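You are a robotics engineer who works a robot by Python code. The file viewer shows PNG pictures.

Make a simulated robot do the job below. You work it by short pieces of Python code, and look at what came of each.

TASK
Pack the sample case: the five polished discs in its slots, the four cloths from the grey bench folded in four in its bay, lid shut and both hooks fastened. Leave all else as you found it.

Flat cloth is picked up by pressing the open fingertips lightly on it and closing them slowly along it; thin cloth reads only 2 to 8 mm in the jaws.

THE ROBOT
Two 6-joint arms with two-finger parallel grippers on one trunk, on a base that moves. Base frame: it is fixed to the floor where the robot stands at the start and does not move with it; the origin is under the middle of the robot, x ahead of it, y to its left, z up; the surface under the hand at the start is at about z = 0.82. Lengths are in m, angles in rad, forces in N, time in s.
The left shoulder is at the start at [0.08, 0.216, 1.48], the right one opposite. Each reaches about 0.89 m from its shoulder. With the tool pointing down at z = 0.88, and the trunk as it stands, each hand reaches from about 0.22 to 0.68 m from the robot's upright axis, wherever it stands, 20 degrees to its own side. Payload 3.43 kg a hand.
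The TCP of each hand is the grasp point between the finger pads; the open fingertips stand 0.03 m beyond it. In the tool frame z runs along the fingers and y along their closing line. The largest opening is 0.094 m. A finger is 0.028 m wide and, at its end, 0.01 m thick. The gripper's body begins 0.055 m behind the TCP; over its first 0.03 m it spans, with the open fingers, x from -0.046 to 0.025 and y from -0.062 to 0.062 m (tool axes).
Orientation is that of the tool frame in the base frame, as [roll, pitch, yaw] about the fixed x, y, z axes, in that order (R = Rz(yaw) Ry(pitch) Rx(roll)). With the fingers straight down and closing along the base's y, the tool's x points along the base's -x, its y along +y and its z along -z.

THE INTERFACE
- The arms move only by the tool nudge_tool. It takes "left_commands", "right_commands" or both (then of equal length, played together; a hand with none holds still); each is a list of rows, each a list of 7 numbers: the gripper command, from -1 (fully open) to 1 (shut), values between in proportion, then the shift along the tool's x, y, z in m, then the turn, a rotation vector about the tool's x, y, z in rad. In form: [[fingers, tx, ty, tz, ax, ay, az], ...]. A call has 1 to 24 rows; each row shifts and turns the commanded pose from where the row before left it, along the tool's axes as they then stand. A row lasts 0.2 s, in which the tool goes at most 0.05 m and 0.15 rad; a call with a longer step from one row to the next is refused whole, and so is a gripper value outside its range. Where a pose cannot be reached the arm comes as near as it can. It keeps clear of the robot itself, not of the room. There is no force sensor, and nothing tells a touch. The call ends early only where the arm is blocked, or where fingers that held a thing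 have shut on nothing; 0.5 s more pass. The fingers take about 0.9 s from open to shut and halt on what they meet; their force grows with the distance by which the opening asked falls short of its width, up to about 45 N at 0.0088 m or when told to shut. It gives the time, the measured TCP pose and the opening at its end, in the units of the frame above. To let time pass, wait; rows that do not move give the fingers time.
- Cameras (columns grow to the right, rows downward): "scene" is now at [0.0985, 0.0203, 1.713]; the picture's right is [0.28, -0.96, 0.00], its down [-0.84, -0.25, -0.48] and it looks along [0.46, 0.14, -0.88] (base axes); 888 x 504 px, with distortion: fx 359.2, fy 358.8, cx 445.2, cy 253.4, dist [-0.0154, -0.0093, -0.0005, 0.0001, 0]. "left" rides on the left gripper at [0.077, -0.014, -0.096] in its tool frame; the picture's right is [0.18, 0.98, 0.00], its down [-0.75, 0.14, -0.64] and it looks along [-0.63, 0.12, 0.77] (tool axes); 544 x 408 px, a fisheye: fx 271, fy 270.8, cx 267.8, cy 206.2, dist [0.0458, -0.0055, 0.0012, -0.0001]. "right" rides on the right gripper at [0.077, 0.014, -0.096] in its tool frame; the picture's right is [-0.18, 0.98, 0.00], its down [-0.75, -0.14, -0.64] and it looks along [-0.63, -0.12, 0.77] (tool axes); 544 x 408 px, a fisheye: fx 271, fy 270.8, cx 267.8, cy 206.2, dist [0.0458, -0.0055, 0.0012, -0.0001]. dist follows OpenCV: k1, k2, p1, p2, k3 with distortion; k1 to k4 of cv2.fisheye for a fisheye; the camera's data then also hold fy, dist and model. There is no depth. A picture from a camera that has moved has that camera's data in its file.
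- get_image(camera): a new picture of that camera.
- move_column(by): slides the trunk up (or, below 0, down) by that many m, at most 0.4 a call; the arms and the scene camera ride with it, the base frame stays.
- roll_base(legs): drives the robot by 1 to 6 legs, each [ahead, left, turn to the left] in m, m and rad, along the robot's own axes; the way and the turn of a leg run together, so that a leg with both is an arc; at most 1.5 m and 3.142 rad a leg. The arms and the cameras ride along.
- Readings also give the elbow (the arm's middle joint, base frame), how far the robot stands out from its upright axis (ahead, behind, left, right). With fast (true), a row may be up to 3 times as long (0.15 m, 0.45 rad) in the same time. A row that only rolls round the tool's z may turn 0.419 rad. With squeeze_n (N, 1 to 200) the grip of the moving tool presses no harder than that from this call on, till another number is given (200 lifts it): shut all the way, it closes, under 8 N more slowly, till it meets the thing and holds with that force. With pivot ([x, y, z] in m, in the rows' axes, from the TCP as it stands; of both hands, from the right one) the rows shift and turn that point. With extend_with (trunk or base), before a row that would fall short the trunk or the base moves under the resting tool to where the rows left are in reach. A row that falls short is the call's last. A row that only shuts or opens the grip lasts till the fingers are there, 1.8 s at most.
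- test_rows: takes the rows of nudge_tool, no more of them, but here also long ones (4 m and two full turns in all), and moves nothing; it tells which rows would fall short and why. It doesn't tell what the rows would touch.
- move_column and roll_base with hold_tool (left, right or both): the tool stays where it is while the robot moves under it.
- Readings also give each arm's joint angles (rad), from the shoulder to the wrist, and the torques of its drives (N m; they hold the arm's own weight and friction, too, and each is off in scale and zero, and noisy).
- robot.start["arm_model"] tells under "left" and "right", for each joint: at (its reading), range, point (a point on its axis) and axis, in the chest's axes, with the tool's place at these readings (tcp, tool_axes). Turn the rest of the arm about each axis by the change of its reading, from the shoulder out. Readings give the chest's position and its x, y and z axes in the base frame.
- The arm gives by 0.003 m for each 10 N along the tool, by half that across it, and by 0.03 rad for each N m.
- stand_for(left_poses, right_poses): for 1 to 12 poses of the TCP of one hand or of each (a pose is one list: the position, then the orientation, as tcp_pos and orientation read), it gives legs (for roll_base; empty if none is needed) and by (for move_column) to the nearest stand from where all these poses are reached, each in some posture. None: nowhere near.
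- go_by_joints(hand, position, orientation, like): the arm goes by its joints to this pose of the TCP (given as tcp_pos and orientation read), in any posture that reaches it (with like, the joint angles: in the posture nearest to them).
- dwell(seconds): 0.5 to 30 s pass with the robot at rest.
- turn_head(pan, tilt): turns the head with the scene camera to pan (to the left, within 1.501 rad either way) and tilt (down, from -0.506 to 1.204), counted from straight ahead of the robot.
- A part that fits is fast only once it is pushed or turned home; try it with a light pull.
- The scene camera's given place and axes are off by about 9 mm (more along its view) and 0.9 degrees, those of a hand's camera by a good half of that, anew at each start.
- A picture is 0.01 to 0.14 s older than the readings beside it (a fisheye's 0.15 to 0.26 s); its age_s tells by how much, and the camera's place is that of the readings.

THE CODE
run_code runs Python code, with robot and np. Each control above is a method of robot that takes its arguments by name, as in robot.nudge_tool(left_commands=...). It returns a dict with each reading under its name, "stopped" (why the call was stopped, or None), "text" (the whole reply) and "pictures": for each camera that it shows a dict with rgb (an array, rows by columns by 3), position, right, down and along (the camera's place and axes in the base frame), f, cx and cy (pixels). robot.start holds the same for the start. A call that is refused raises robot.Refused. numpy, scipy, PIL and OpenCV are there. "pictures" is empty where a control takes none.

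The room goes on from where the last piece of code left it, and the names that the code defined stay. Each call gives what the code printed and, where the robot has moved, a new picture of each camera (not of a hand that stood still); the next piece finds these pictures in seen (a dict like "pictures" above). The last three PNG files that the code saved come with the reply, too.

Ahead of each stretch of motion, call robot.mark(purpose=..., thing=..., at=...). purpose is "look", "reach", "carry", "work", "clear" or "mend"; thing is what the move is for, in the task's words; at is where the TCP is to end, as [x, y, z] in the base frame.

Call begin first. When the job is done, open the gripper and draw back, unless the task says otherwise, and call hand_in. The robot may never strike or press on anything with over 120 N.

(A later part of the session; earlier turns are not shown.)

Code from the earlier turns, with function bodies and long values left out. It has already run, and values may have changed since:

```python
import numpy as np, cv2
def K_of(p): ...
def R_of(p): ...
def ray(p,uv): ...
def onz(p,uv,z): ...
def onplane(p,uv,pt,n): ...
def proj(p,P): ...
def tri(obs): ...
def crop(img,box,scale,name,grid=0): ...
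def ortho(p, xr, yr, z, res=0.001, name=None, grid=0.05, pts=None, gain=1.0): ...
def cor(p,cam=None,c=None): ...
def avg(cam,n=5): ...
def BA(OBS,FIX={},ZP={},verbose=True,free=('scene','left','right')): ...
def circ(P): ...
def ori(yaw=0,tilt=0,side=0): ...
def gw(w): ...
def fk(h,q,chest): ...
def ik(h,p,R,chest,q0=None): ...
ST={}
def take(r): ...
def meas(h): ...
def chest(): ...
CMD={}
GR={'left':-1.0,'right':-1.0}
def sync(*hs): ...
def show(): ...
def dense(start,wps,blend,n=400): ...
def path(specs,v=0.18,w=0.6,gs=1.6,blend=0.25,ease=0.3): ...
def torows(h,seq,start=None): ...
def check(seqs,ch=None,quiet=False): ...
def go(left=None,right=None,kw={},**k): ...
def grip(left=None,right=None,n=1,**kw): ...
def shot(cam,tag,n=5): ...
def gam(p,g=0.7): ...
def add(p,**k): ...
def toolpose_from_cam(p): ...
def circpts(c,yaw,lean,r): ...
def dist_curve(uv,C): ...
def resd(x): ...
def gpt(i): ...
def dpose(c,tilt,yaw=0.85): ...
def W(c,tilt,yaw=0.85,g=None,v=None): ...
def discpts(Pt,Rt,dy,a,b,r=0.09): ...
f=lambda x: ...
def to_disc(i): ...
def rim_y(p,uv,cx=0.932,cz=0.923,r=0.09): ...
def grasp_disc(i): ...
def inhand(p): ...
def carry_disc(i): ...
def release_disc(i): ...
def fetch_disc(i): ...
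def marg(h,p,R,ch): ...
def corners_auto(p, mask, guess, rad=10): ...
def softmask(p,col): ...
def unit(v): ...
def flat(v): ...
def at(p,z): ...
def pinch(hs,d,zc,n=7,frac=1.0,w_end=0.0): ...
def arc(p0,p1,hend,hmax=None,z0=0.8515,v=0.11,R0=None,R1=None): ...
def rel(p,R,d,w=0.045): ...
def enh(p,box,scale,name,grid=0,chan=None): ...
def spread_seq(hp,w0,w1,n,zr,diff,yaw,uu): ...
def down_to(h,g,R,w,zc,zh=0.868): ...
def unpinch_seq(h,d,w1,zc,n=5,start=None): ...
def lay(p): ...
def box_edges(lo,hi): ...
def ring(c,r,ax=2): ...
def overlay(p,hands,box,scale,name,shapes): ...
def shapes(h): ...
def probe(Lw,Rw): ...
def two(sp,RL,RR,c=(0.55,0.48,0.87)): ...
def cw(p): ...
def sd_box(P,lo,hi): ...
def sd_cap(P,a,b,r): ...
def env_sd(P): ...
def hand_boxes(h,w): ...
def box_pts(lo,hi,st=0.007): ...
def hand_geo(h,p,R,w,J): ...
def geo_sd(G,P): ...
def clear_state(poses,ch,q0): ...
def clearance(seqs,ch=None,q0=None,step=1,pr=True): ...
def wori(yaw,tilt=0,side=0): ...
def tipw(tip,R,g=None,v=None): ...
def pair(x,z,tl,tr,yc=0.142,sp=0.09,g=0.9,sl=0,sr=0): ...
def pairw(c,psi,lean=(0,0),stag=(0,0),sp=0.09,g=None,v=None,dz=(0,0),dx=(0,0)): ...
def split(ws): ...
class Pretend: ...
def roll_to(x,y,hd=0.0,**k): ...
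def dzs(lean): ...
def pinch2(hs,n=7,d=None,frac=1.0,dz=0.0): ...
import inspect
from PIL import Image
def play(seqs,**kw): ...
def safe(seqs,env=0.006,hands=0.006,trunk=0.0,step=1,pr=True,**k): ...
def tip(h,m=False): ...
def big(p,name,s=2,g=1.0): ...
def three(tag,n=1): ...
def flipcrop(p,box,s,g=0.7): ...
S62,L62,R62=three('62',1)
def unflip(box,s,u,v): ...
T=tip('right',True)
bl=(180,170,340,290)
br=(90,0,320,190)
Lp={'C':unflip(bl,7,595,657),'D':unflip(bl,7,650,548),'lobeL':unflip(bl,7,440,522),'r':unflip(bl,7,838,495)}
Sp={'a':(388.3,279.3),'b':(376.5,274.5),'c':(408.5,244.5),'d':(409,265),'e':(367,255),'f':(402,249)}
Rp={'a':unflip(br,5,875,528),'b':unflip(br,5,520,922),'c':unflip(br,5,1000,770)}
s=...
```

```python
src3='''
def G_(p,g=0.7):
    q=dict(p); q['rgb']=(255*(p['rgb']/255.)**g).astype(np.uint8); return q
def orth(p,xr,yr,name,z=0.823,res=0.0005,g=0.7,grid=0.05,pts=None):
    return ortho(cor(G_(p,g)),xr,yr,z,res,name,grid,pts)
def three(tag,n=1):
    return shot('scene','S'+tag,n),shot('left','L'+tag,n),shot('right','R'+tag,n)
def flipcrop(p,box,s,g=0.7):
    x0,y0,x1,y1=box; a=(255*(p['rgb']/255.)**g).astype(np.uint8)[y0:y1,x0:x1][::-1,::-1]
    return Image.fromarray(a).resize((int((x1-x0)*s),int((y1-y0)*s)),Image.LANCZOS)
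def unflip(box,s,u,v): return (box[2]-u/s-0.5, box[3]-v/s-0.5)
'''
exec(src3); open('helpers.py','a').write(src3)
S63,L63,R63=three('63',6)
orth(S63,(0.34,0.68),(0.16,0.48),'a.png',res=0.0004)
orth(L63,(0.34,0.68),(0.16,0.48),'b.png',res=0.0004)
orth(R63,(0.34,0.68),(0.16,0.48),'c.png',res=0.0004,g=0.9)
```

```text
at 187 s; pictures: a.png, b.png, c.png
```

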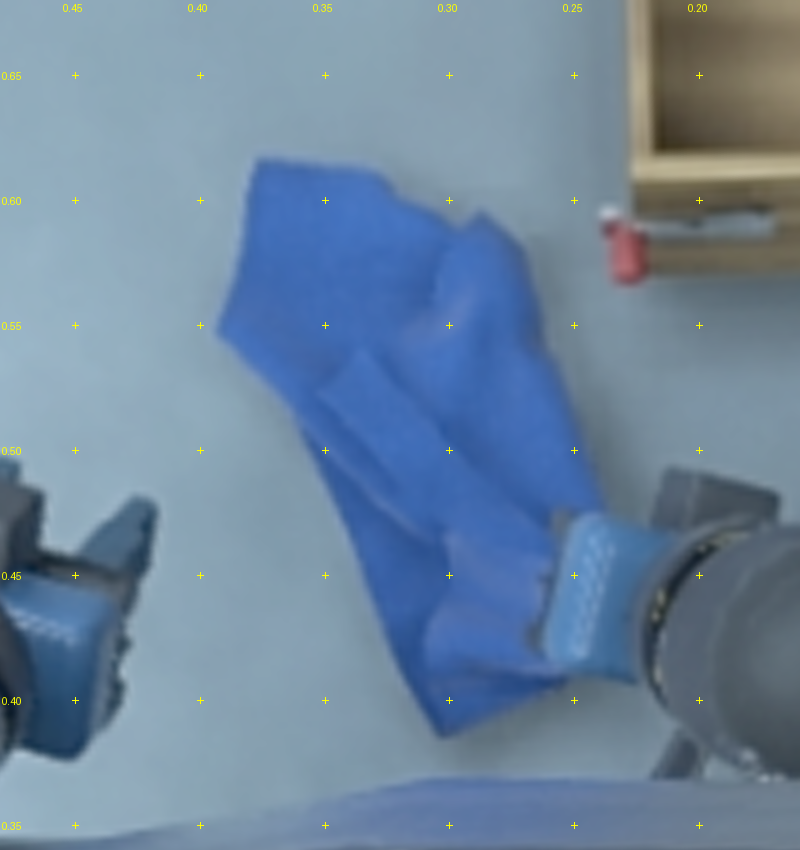

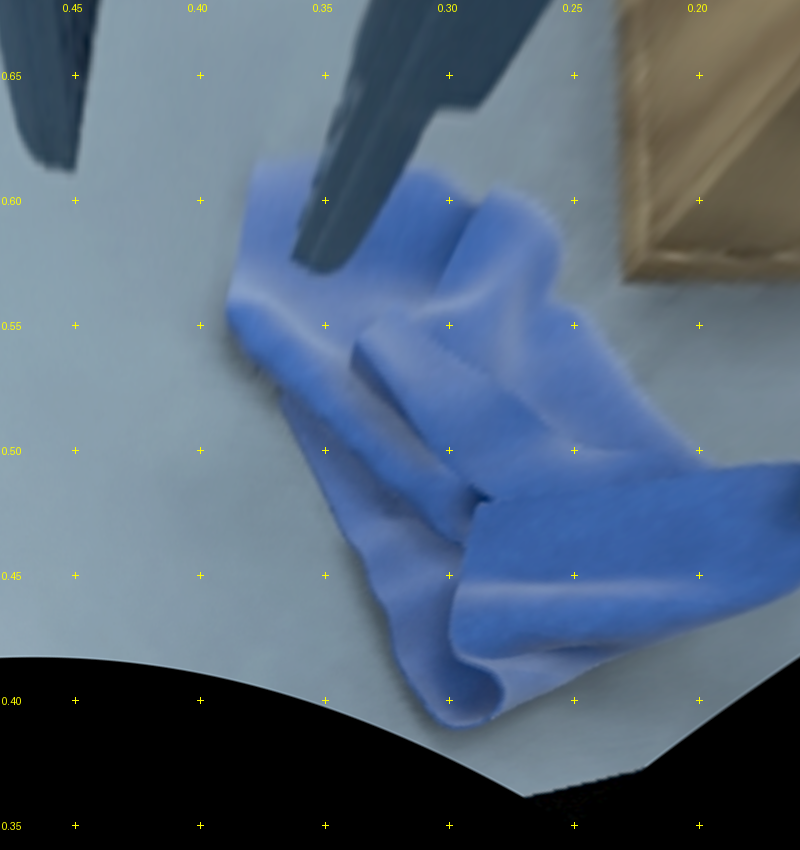

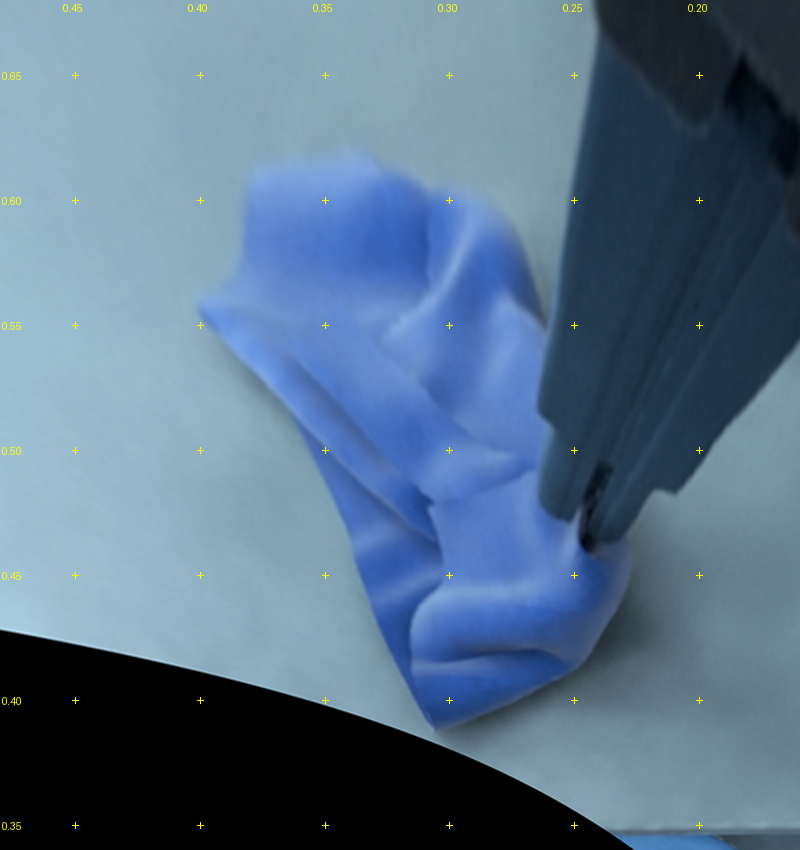

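```python
def bluecrop(p,box,s,name,flip=True,clip=3.0):
    x0,y0,x1,y1=box; a=p['rgb'][y0:y1,x0:x1].astype(np.float32)
    a=cv2.resize(a,None,fx=s,fy=s,interpolation=cv2.INTER_CUBIC)
    out=[]
    for c in range(3):
        ch=a[...,c]; out.append(ch+clip*(cv2.GaussianBlur(ch,(0,0),s*0.5)-cv2.GaussianBlur(ch,(0,0),s*2.5)))
    a=np.clip(np.stack(out,-1),0,255); a=(255*(a/255)**0.75).astype(np.uint8)
    Image.fromarray(a[::-1,::-1] if flip else a).save(name)
print(proj(cor(L63),np.array([[0.62,0.38,0.82],[0.39,0.30,0.82],[0.44,0.24,0.875],[0.6,0.26,0.82]])))
bluecrop(L63,(60,20,260,200),6,'a.png')
bluecrop(R63,(210,0,420,220),5,'b.png')
bluecrop(S63,(380,275,470,385),9,'c.png',False)
```

```text
[[247.383  153.0227]
 [ 75.3992  11.0762]
 [ 37.9446 123.6549]
 [155.5504 150.8344]]
at 187 s; pictures: a.png, b.png, c.png
```

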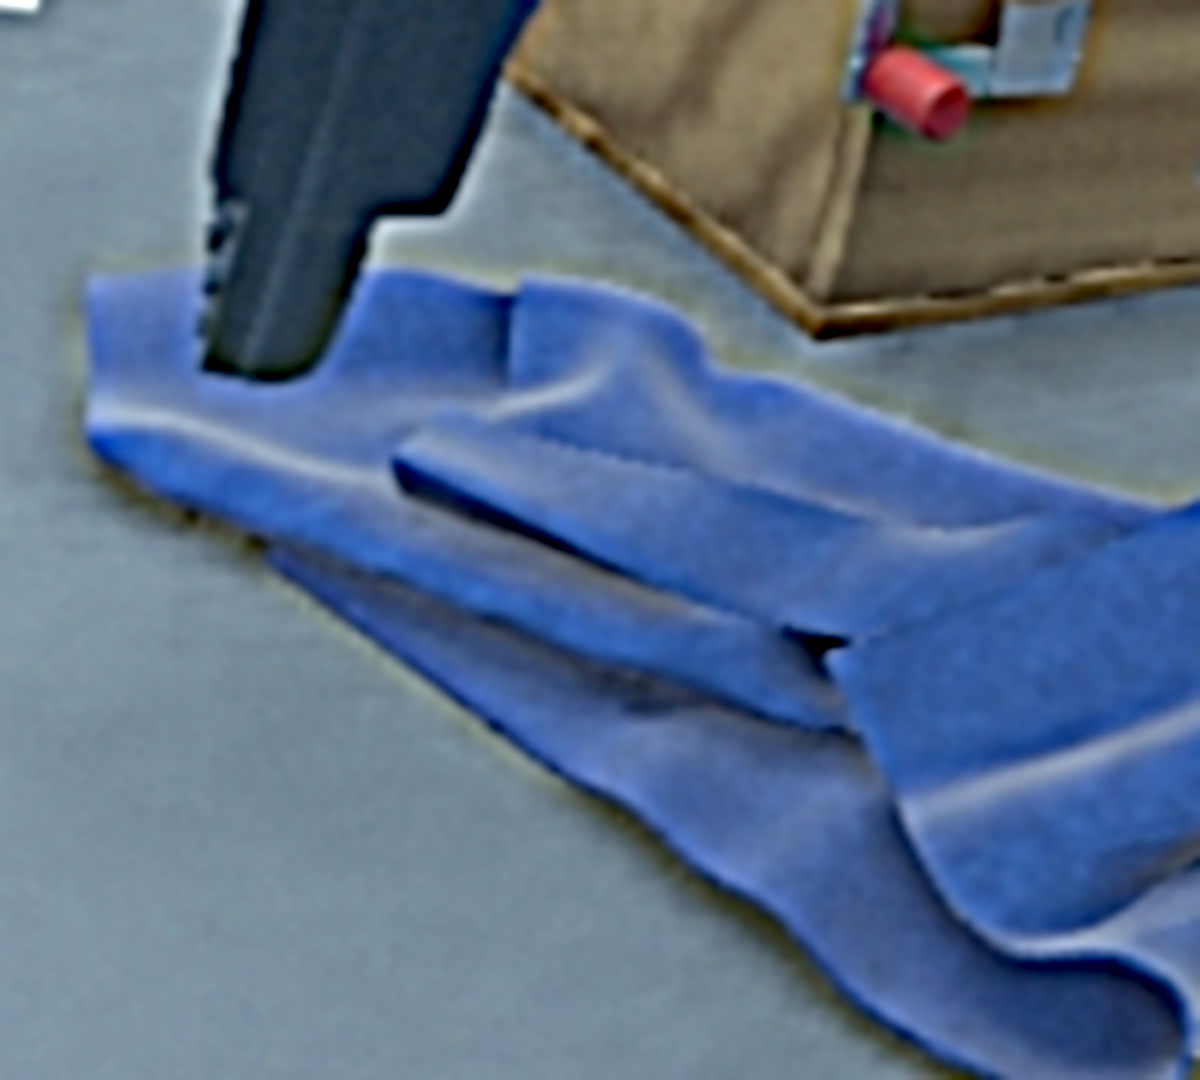

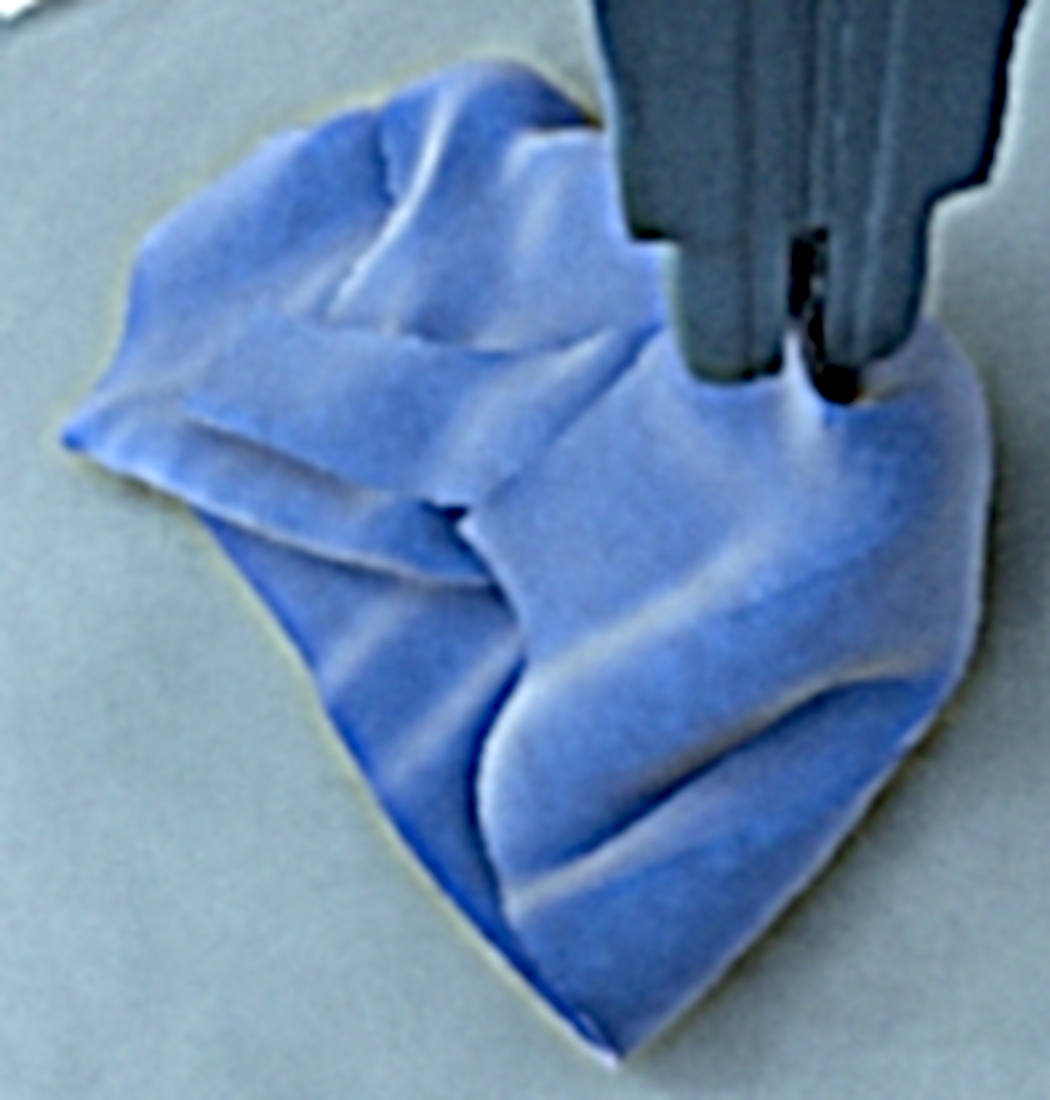

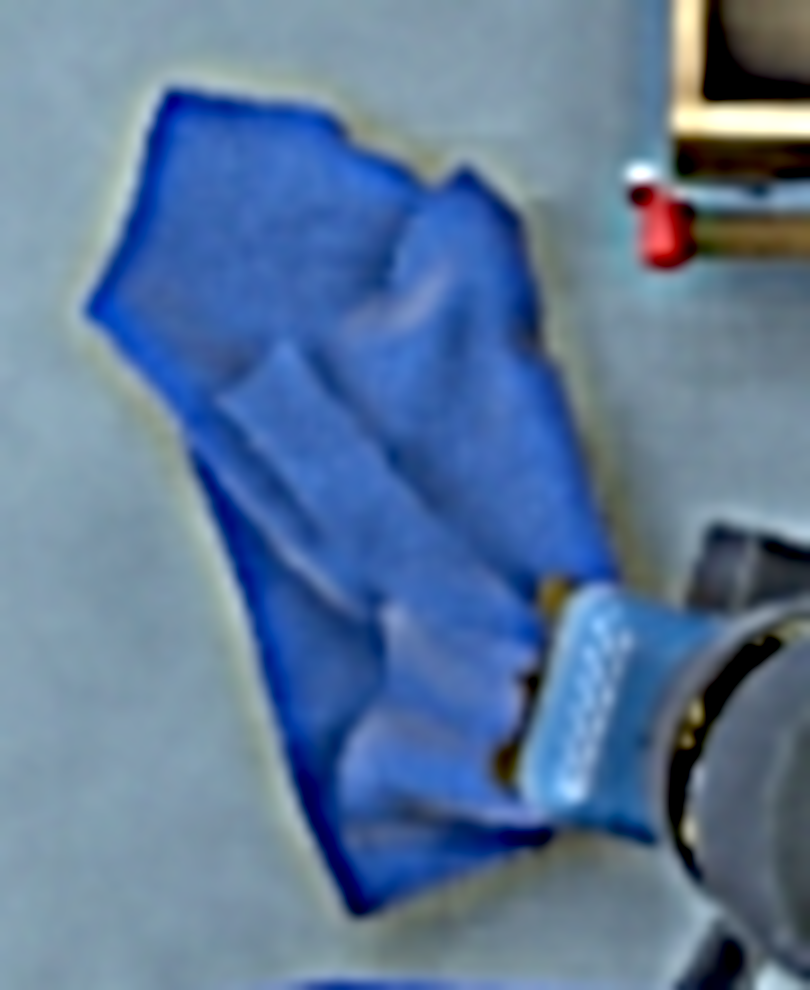

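```python
Rc=ori(-7); gC=np.array([0.5945,0.350,0]); nC=unit(np.array([-0.12,-0.99,0]))
p0,R0c=CMD['right']
s=path({'right':[(p0+[0,0,-0.004],R0c,gw(0.02),0.05),tipw((0.455,0.25,0.905),wori(-14,14,14),gw(0.036)),tipw((0.57,0.335,0.885),ori(-7,3),None),(at(gC,0.872),Rc,None,0.12),(at(gC,0.858),Rc,None,0.05),(at(gC,0.8497),Rc,None,0.025)]},v=0.2)
if safe(s,trunk=-0.012):
    robot.mark(purpose='reach',thing='blue cloth corner',at=[0.5945,0.350,0.85])
    play(s); show()
    R64=shot('right','R64',2); L64=shot('left','L64',2)
    orth(R64,(0.50,0.68),(0.27,0.45),'a.png',res=0.00025,grid=0.02,g=0.85)
    orth(L64,(0.34,0.68),(0.16,0.48),'b.png',res=0.0004)
```

```text
n=13 left:joint 0.351 J3@0; left:env 0.179 tipB-hookL@0; left:trunk 0.002 fore@0; right:joint 0.436 J5@6; right:env 0.033 finB-hookL@4; right:table 0.024 finA@12; right:trunk 0.052 fore@7; hands 0.039 l.body-r.cam@5
left tcp [0.4369 0.4288 0.9455] err mm [-0.9 -1.   0.8] rot [ 0.002 -0.001 -0.001] w 0.0384 q [0.19, -0.782, 0.0, 2.218, 0.246, -0.909, -0.576] tq [0.28, -3.93, 0.1, 7.59, 0.24, 0.74, -0.08]
right tcp [0.5945 0.3517 0.8522] err mm [0.  1.7 2.5] rot [ 0.006 -0.003  0.006] w 0.036 q [-0.791, 0.459, 0.0, 0.862, 0.003, -1.314, 0.902] tq [-0.7, 14.84, 0.8, 4.45, 0.02, 0.37, 0.15]
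clock 190.0 base [0.1695, 0.2185, -0.004] chest [0.1672, 0.2182, 1.4804] stopped None
at 190 s; pictures: scene, right, a.png, b.png
```

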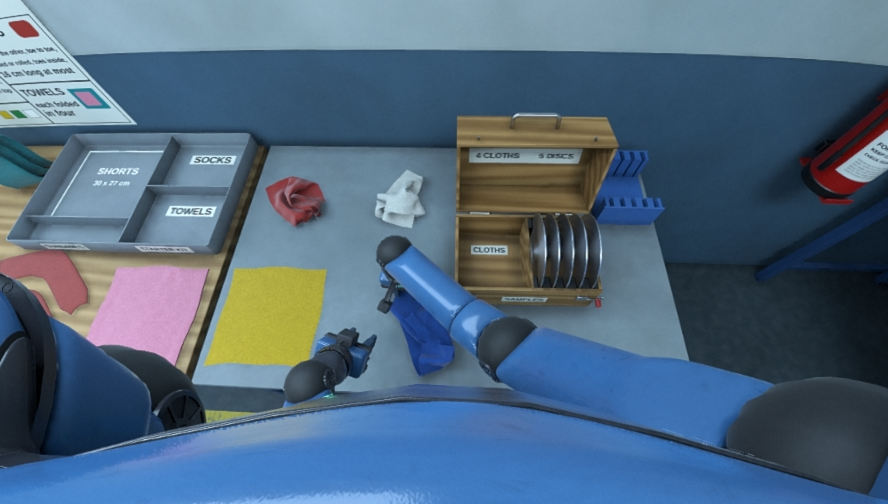

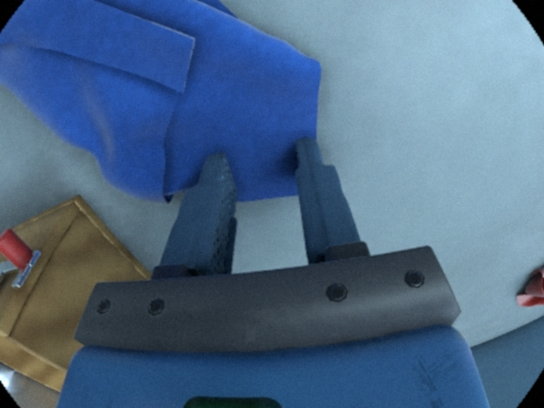

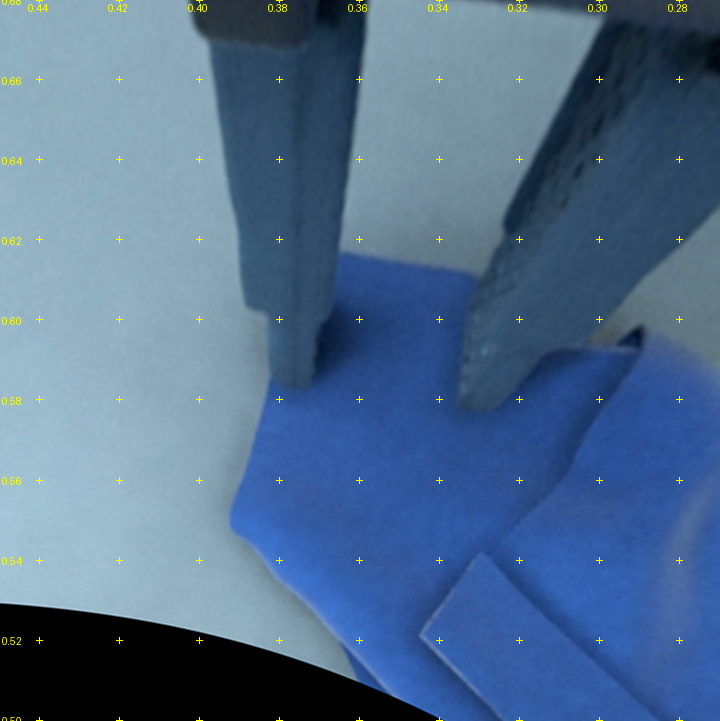

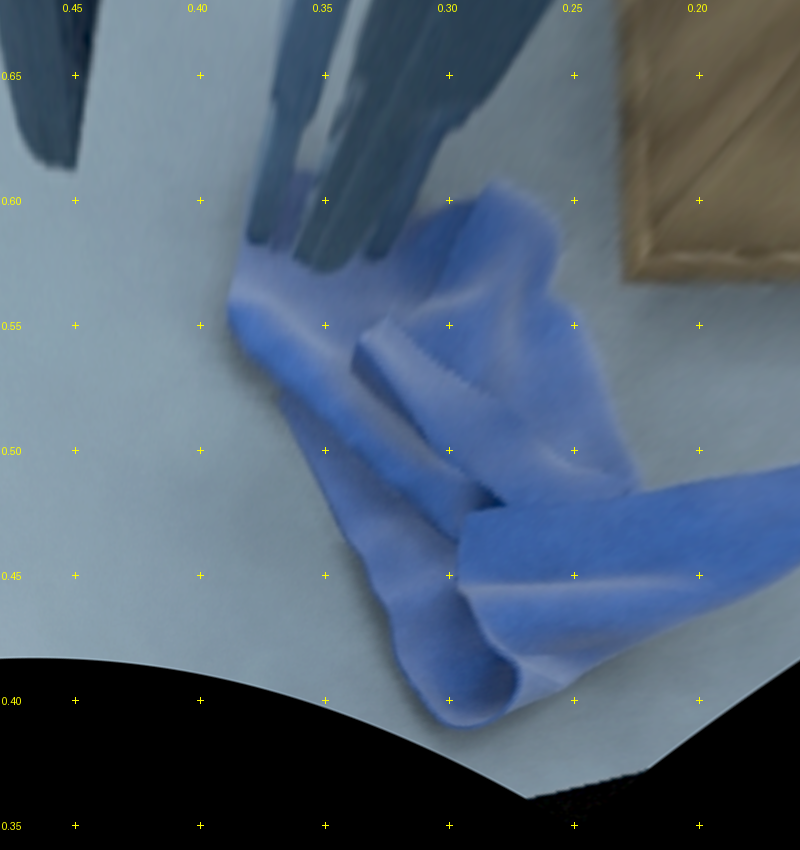

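```python
robot.mark(purpose='work',thing='blue cloth corner',at=[0.61,0.29,0.99])
pinch(['right'],{'right':nC},0.8497,n=6); print(ST['right_width'])
p0,R0c=CMD['right']
s=path({'right':[(p0+[0,0,0.03],R0c,None,0.08),tipw((0.605,0.29,0.96),ori(-35,3))]},v=0.14)
if ST['right_width']>0.0012 and safe(s,trunk=-0.012):
    play(s); show()
    S65,L65,R65=three('65',2)
    orth(R65,(0.34,0.68),(0.16,0.48),'a.png',res=0.0004,g=0.85)
    orth(L65,(0.34,0.68),(0.16,0.48),'b.png',res=0.0004)
```

```text
0.0022
n=8 left:joint 0.351 J3@0; left:env 0.179 tipB-hookL@0; left:trunk 0.003 fore@0; right:joint 0.177 J5@7; right:env 0.045 body-hookL@0; right:table 0.029 finA@0; right:trunk 0.055 fore@2; hands 0.050 l.tipB-r.cam@0
left tcp [0.4374 0.4289 0.9454] err mm [-0.4 -0.9  0.7] rot [ 0.002 -0.001 -0.001] w 0.0384 q [0.19, -0.782, 0.0, 2.218, 0.246, -0.909, -0.576] tq [0.0, -4.48, 0.09, 7.83, 0.17, 0.67, -0.03]
right tcp [0.6026 0.2911 0.9904] err mm [-1.1  0.2  0.4] rot [ 0.006 -0.003  0.006] w 0.0022 q [-0.709, 0.288, 0.0, 1.56, -0.051, -1.829, 1.297] tq [-0.19, 14.45, 0.56, 5.69, -0.11, -0.15, 0.23]
clock 193.6 base [0.1695, 0.2185, -0.004] chest [0.1679, 0.2183, 1.4803] stopped None
at 194 s; pictures: scene, right, a.png, b.png
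```

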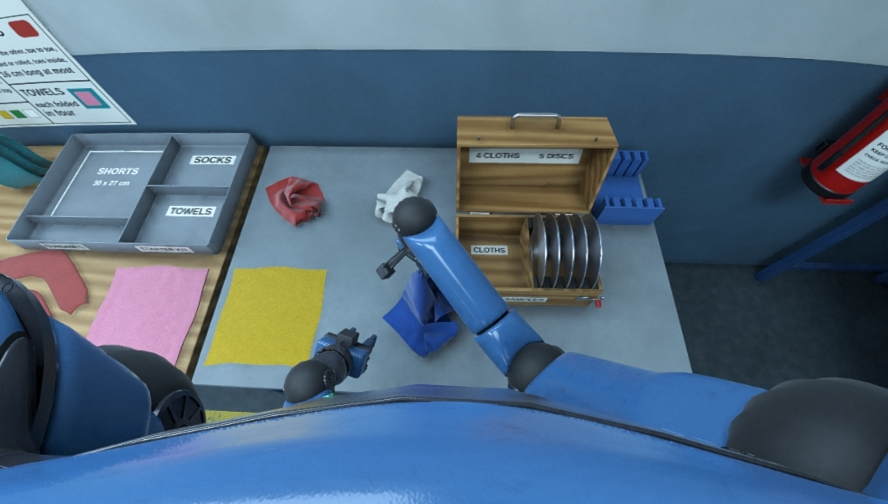

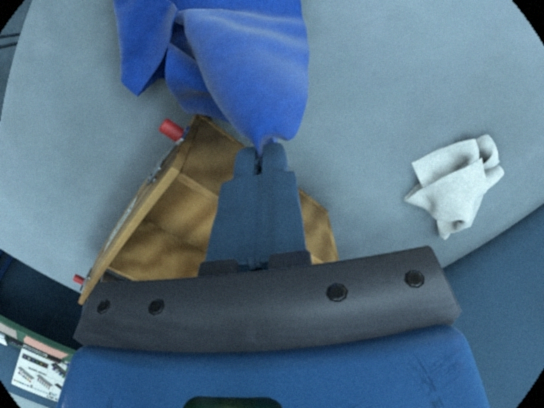

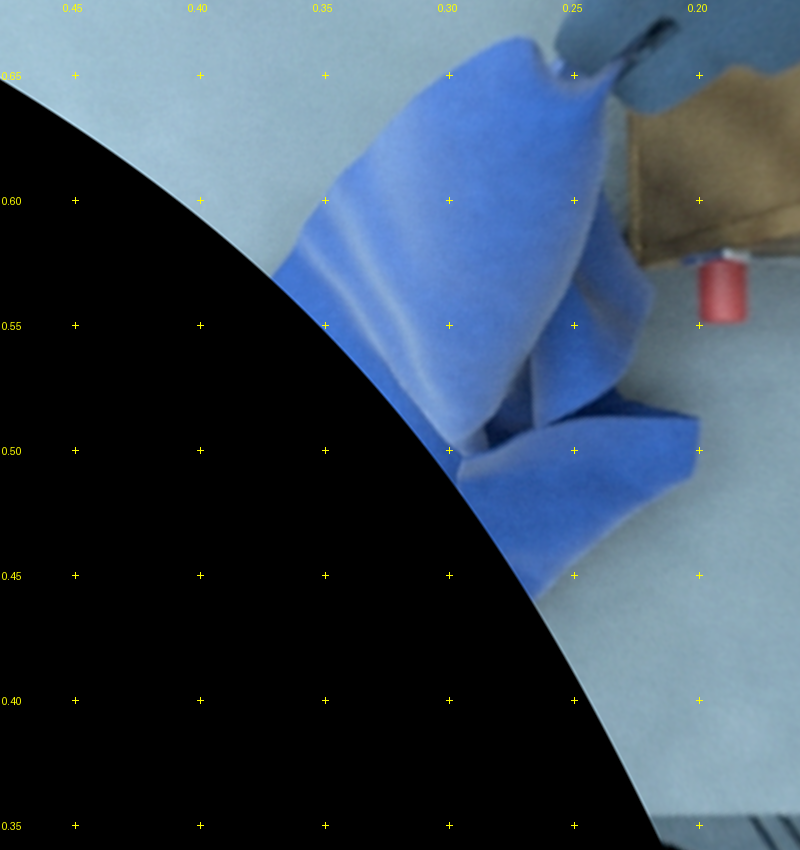

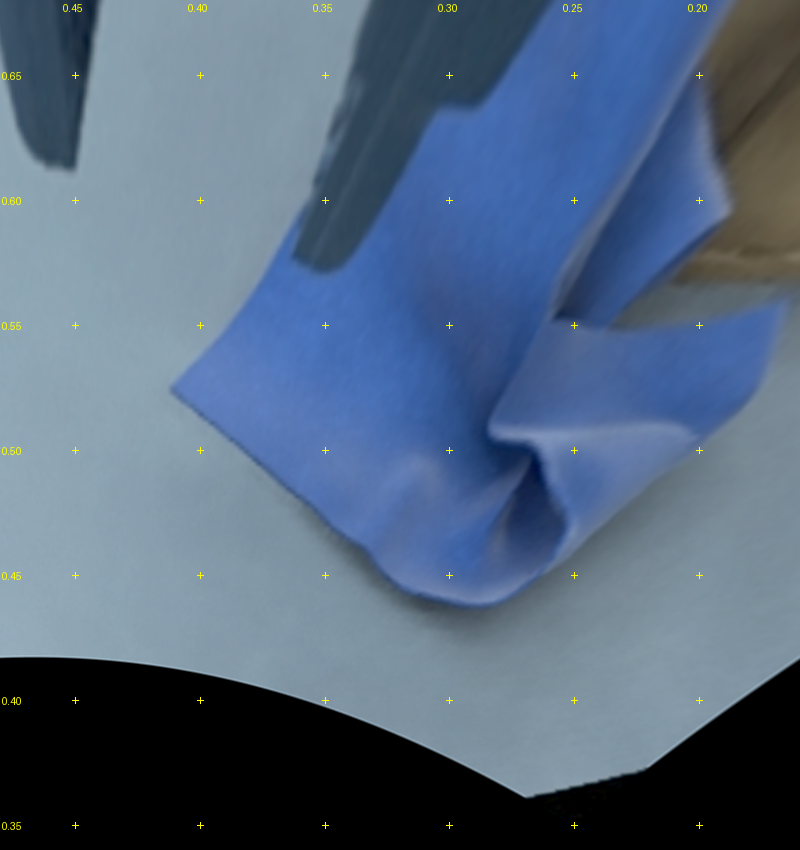

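```python
orth(S65,(0.42,0.62),(0.26,0.46),'a.png',res=0.00025,grid=0.02,z=0.821)
orth(L65,(0.42,0.62),(0.26,0.46),'b.png',res=0.00025,grid=0.02,z=0.821)
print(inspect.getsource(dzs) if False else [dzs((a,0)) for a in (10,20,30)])
gD=np.array([0.518,0.377,0]); nD=unit(np.array([-0.66,-0.75,0]))
for ln in (15,20,25):
    Rl=ori(-43,ln); zt=0.8197+0.013*np.sin(np.radians(ln))
    s=path({'left':[tipw(at(gD+[-0.008,0.008,0],0.86),Rl,gw(0.036)),tipw(at(gD,zt+0.008),Rl,None,0.06),tipw(at(gD,zt),Rl,None,0.025)]})
    safe(s,trunk=-0.012)
```

```text
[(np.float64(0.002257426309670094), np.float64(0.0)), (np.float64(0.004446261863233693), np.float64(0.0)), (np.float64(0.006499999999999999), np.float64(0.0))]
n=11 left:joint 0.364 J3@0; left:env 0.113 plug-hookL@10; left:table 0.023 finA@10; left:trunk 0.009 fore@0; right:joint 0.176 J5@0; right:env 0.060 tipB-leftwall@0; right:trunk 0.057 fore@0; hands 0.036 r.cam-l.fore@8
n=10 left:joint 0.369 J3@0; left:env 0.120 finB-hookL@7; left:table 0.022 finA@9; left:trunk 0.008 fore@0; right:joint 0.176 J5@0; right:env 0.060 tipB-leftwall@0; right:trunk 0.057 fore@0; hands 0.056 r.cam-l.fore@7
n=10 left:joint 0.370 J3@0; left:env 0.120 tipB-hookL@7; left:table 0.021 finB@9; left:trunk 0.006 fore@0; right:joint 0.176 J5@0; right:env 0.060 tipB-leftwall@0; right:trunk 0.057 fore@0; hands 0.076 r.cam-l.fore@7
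at 194 s; pictures: a.png, b.png
```

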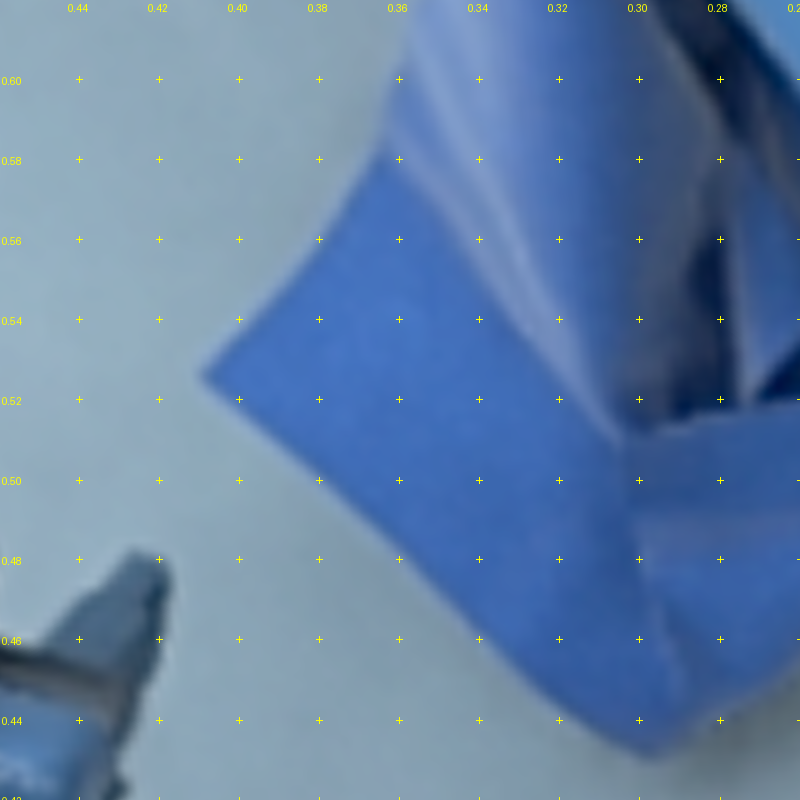

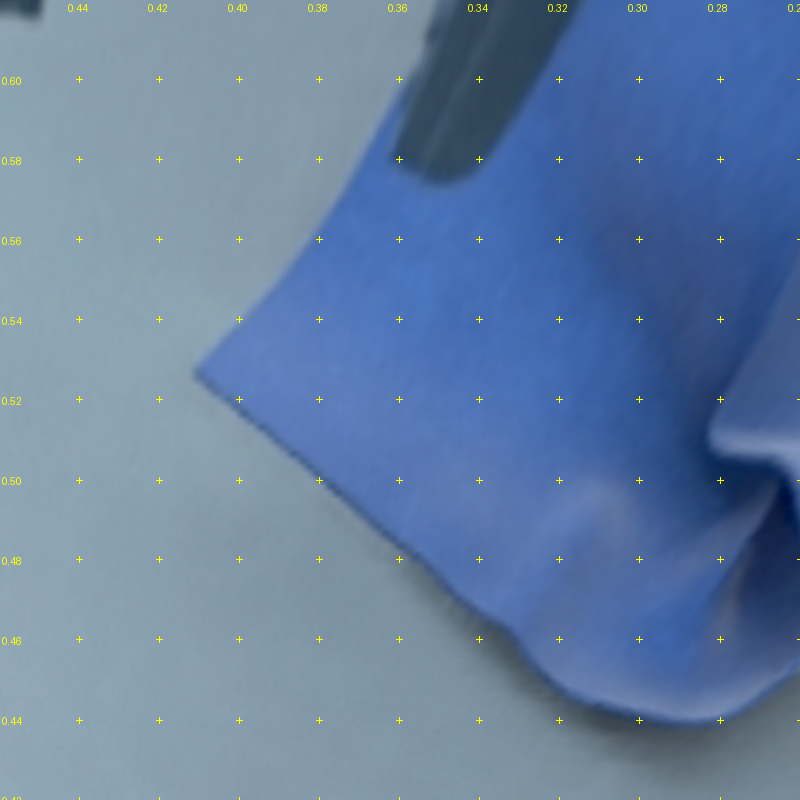

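```python
D_=np.array([0.526,0.411,0]); e1=unit(np.array([0.73,-0.68,0])); nD=unit(np.array([-0.67,-0.74,0]))
gD=D_+0.021*e1+0.032*nD; ln=12
Rl=ori(-43,ln); zt=0.8195+0.013*np.sin(np.radians(ln))
s=path({'left':[tipw(at(gD+[-0.006,0.006,0],0.855),Rl,gw(0.036)),tipw(at(gD,zt+0.008),Rl,None,0.06),tipw(at(gD,zt),Rl,None,0.025)]})
def sheet(x,z,yc=0.407,sp=0.216,tl=0,lean=(12,0),psi=-90,g=None,v=None,dx=(0,0),dz=(0,0)):
    return pairw((x,yc,z),psi,lean=lean,stag=(tl,tl),sp=sp,g=g,v=v,dx=dx,dz=dz)
if safe(s,trunk=-0.012):
    robot.mark(purpose='reach',thing='blue cloth corner',at=[float(a) for a in s['left'][-1][0]])
    play(s); show()
    robot.mark(purpose='work',thing='blue cloth corner',at=[float(a) for a in s['left'][-1][0]])
    pinch2(['left'],6,nD); print(ST['left_width'])
    L66=shot('left','L66',1); big(L66,'a.png',2,0.8)
for tl in (10,20):
    w=[pairw((0.57,0.35,0.93),-52,lean=(12,0),stag=(3,3),sp=0.14,dz=(-0.045,0.045)),pairw((0.59,0.39,1.0),-75,lean=(12,0),stag=(tl*.7,tl*.7),sp=0.195,dz=(-0.012,0.012)),sheet(0.655,1.065,tl=tl)]
    l,r=split(w); s=path({'left':l,'right':r},v=0.15); safe(s,trunk=-0.012)
```

```text
n=10 left:joint 0.366 J3@0; left:env 0.105 plug-hookL@9; left:table 0.023 finA@9; left:trunk 0.011 fore@0; right:joint 0.176 J5@0; right:env 0.060 tipB-leftwall@0; right:trunk 0.057 fore@0; hands 0.020 l.fore-r.cam@7
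left tcp [0.5155 0.3764 0.8539] err mm [ 0.2 -0.8  2.4] rot [ 0.004 -0.001  0.001] w 0.0354 q [-0.117, -0.309, 0.0, 1.777, 0.124, -1.3, -0.653] tq [-0.24, 1.51, 0.17, 6.32, 0.08, 0.02, -0.01]
right tcp [0.6029 0.2914 0.9901] err mm [-0.8  0.5  0.1] rot [ 0.004 -0.005  0.008] w 0.0022 q [-0.709, 0.29, 0.0, 1.557, -0.052, -1.827, 1.293] tq [0.28, 13.9, 1.08, 5.61, -0.05, -0.15, 0.15]
clock 196.9 base [0.1695, 0.2185, -0.004] chest [0.1674, 0.2182, 1.4804] stopped None
0.0051
Traceback (most recent call last):
  File "code87", line 16, in <module>
    l,r=split(w); s=path({'left':l,'right':r},v=0.15); safe(s,trunk=-0.012)
                    ~~~~^^^^^^^^^^^^^^^^^^^^^^^^^^^^^
ValueError: could not convert string to float: 'l'
at 199 s; pictures: scene, left, a.png
```

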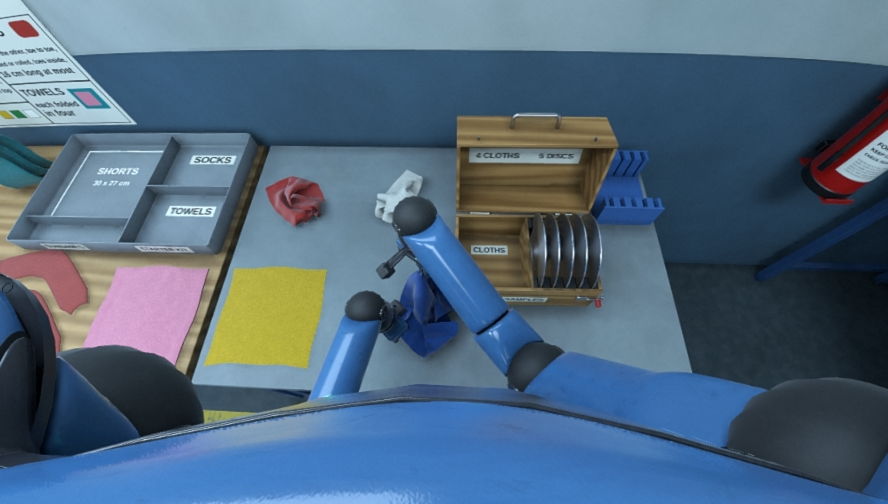

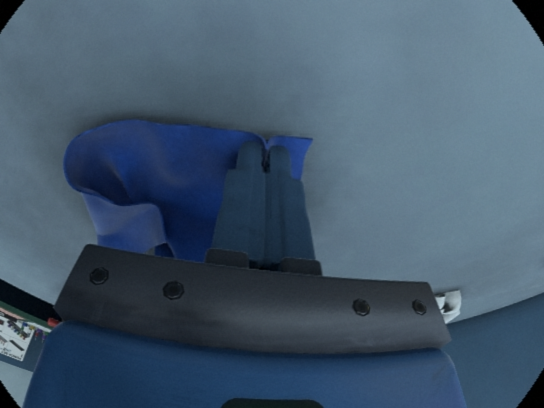

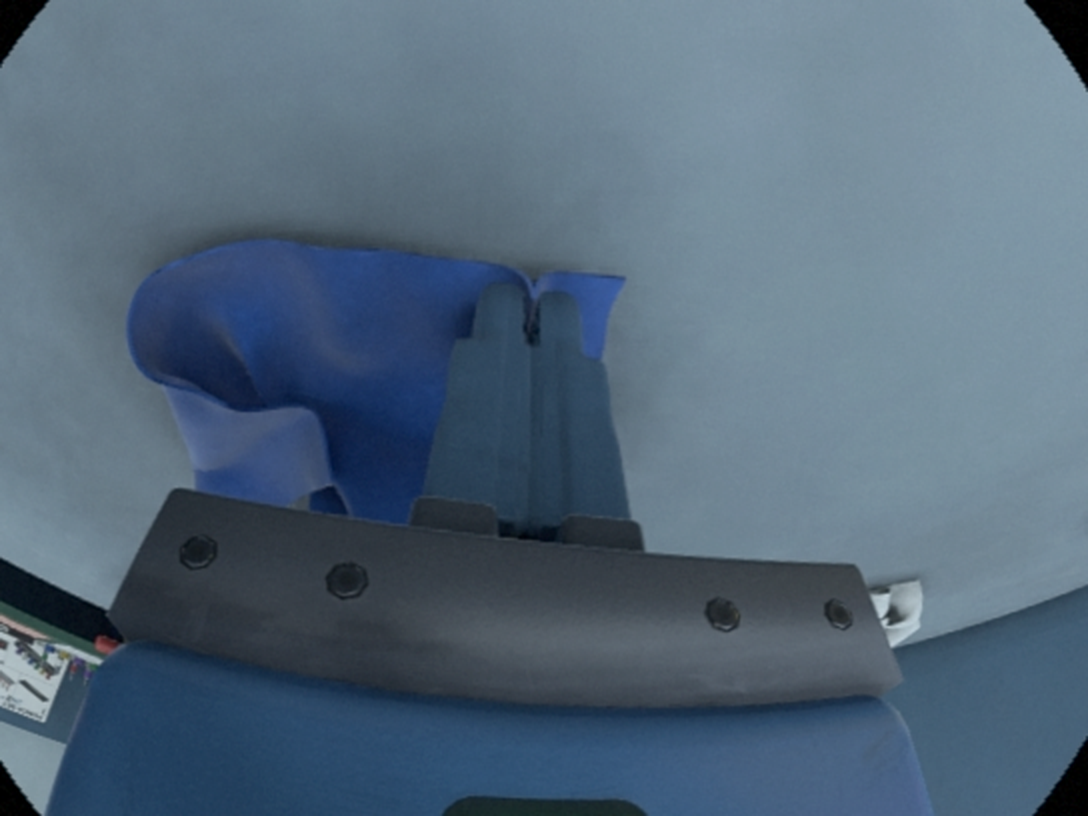

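```python
print(tip('left'),tip('right'),GR)
print(split([sheet(0.6,1.0)]))
def P_(w,**k): 
    return path({'left':[a[0] for a in w],'right':[a[1] for a in w]},**k)
for tl in (5,12,20):
    w=[[tipw((0.508,0.39,0.87),ori(-48,12),None,0.1),tipw((0.605,0.288,0.965),ori(-42,2))],
       pairw((0.57,0.385,0.985),-72,lean=(12,0),stag=(tl*.8,tl*.8),sp=0.19,dz=(-0.018,0.018)),sheet(0.655,1.065,tl=tl)]
    s=P_(w,v=0.15); safe(s,trunk=-0.012)
    print([round(np.linalg.norm(a[0]+a[1].apply([0,0,.03])-b[0]-b[1].apply([0,0,.03])),3) for a,b in zip(s['left'],s['right'])])
    w+=[sheet(0.625,1.03,tl=tl),sheet(0.475,0.895,tl=5),sheet(0.53,0.875,tl=0),sheet(0.56,0.823,tl=0)]
    s=P_(w,v=0.15); safe(s,trunk=-0.012,step=2)
```

```text
[0.5088 0.3607 0.8222] [0.605 0.29  0.96 ] {'left': 1.0, 'right': 1.0}
{'left': [(array([0.6   , 0.5212, 1.0293]), Rotation.from_matrix(array([[-0.    ,  1.    ,  0.    ],
                            [ 0.9781,  0.    , -0.2079],
                            [-0.2079,  0.    , -0.9781]])), None, None)], 'right': [(array([0.6  , 0.299, 1.03 ]), Rotation.from_matrix(array([[-0.,  1.,  0.],
                            [ 1.,  0.,  0.],
                            [ 0.,  0., -1.]])), None, None)]}
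n=14 left:ik -0.029 @13; left:joint 0.000 J5@10; left:env 0.100 plug-hookL@0; left:table 0.029 finA@0; right:ik -0.003 @13; right:joint 0.000 J5@13; right:env 0.060 tipB-leftwall@0; right:trunk 0.057 fore@7; hands 0.025 l.fore-r.cam@0
UNSAFE [('left:ik', np.float64(-0.029), '', 13), ('left:joint', np.float64(0.0), 'J5', 10), ('right:ik', np.float64(-0.003), '', 13), ('right:joint', np.float64(0.0), 'J5', 13)]
[np.float64(0.18), np.float64(0.174), np.float64(0.171), np.float64(0.169), np.float64(0.171), np.float64(0.175), np.float64(0.183), np.float64(0.191), np.float64(0.195), np.float64(0.198), np.float64(0.203), np.float64(0.208), np.float64(0.213), np.float64(0.216)]
n=27 left:ik -0.024 @12; left:joint 0.000 J5@10; left:env 0.100 plug-hookL@0; left:table 0.024 finA@26; right:ik -0.001 @12; right:joint 0.000 J5@12; right:env 0.013 plug-hookL@26; right:table 0.027 finA@26; right:trunk 0.055 fore@16; hands 0.025 l.fore-r.cam@0
UNSAFE [('left:ik', np.float64(-0.024), '', 12), ('left:joint', np.float64(0.0), 'J5', 10), ('right:ik', np.float64(-0.001), '', 12), ('right:joint', np.float64(0.0), 'J5', 12)]
n=14 left:ik -0.010 @13; left:joint 0.000 J5@12; left:env 0.100 plug-hookL@0; left:table 0.030 finA@0; right:joint 0.056 J5@13; right:env 0.060 tipB-leftwall@0; right:trunk 0.057 fore@8; hands 0.025 l.fore-r.cam@0
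UNSAFE [('left:ik', np.float64(-0.01), '', 13), ('left:joint', np.float64(0.0), 'J5', 12)]
[np.float64(0.18), np.float64(0.174), np.float64(0.171), np.float64(0.169), np.float64(0.171), np.float64(0.175), np.float64(0.183), np.float64(0.191), np.float64(0.195), np.float64(0.198), np.float64(0.202), np.float64(0.208), np.float64(0.213), np.float64(0.216)]
n=27 left:ik -0.004 @12; left:joint 0.000 J5@12; left:env 0.100 plug-hookL@0; left:table 0.024 finA@26; right:joint 0.068 J5@12; right:env 0.013 plug-hookL@26; right:table 0.027 finA@26; right:trunk 0.055 fore@16; hands 0.025 l.fore-r.cam@0
UNSAFE [('left:ik', np.float64(-0.004), '', 12), ('left:joint', np.float64(0.0), 'J5', 12)]
n=15 left:joint 0.076 J5@14; left:env 0.100 plug-hookL@0; left:table 0.029 finA@0; right:joint 0.153 J5@14; right:env 0.060 tipB-leftwall@0; right:trunk 0.055 fore@10; hands 0.025 l.fore-r.cam@0
[np.float64(0.18), np.float64(0.175), np.float64(0.171), np.float64(0.169), np.float64(0.17), np.float64(0.173), np.float64(0.178), np.float64(0.186), np.float64(0.193), np.float64(0.196), np.float64(0.199), np.float64(0.203), np.float64(0.208), np.float64(0.214), np.float64(0.216)]
n=27 left:joint 0.120 J5@12; left:env 0.100 plug-hookL@0; left:table 0.024 finA@26; right:joint 0.158 J5@2; right:env 0.013 plug-hookL@26; right:table 0.027 finA@26; right:trunk 0.054 fore@16; hands 0.025 l.fore-r.cam@0
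at 199 s; pictures: none, as the robot has not moved
```

```python
tl=20
w=[[tipw((0.508,0.39,0.87),ori(-48,12),None,0.1),tipw((0.605,0.288,0.965),ori(-42,2))],
   pairw((0.57,0.385,0.985),-72,lean=(12,0),stag=(16,16),sp=0.19,dz=(-0.018,0.018)),sheet(0.655,1.065,tl=tl,v=0.11)]
s=P_(w,v=0.15,blend=0.4)
if safe(s,trunk=-0.012):
    robot.mark(purpose='work',thing='blue cloth',at=[0.645,0.407,1.09])
    play(s); show()
    S67,L67,R67=three('67',1)
    big(L67,'a.png',1.6,0.8)
```

```text
n=17 left:joint 0.076 J5@16; left:env 0.099 plug-hookL@0; left:table 0.027 finA@0; right:joint 0.153 J5@16; right:env 0.060 tipB-leftwall@0; right:trunk 0.055 fore@10; hands 0.025 l.fore-r.cam@0
left tcp [0.6448 0.52   1.0937] err mm [-0.2 -1.2  1.1] rot [-0.     0.002  0.002] w 0.0021 q [0.379, 0.103, 0.0, 2.103, 0.344, -1.936, -1.812] tq [0.97, 10.89, 0.03, 7.03, -0.2, 0.61, -0.08]
right tcp [0.6442 0.2998 1.0936] err mm [-0.5  0.8  0.4] rot [ 0.007 -0.006  0.003] w 0.0022 q [-0.742, 0.326, 0.0, 1.805, -0.239, -1.848, 2.206] tq [0.35, 14.01, 0.64, 5.06, -0.86, -0.05, 0.26]
clock 202.8 base [0.1695, 0.2185, -0.004] chest [0.1681, 0.2188, 1.4803] stopped None
at 205 s; pictures: scene, right, left, a.png
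```

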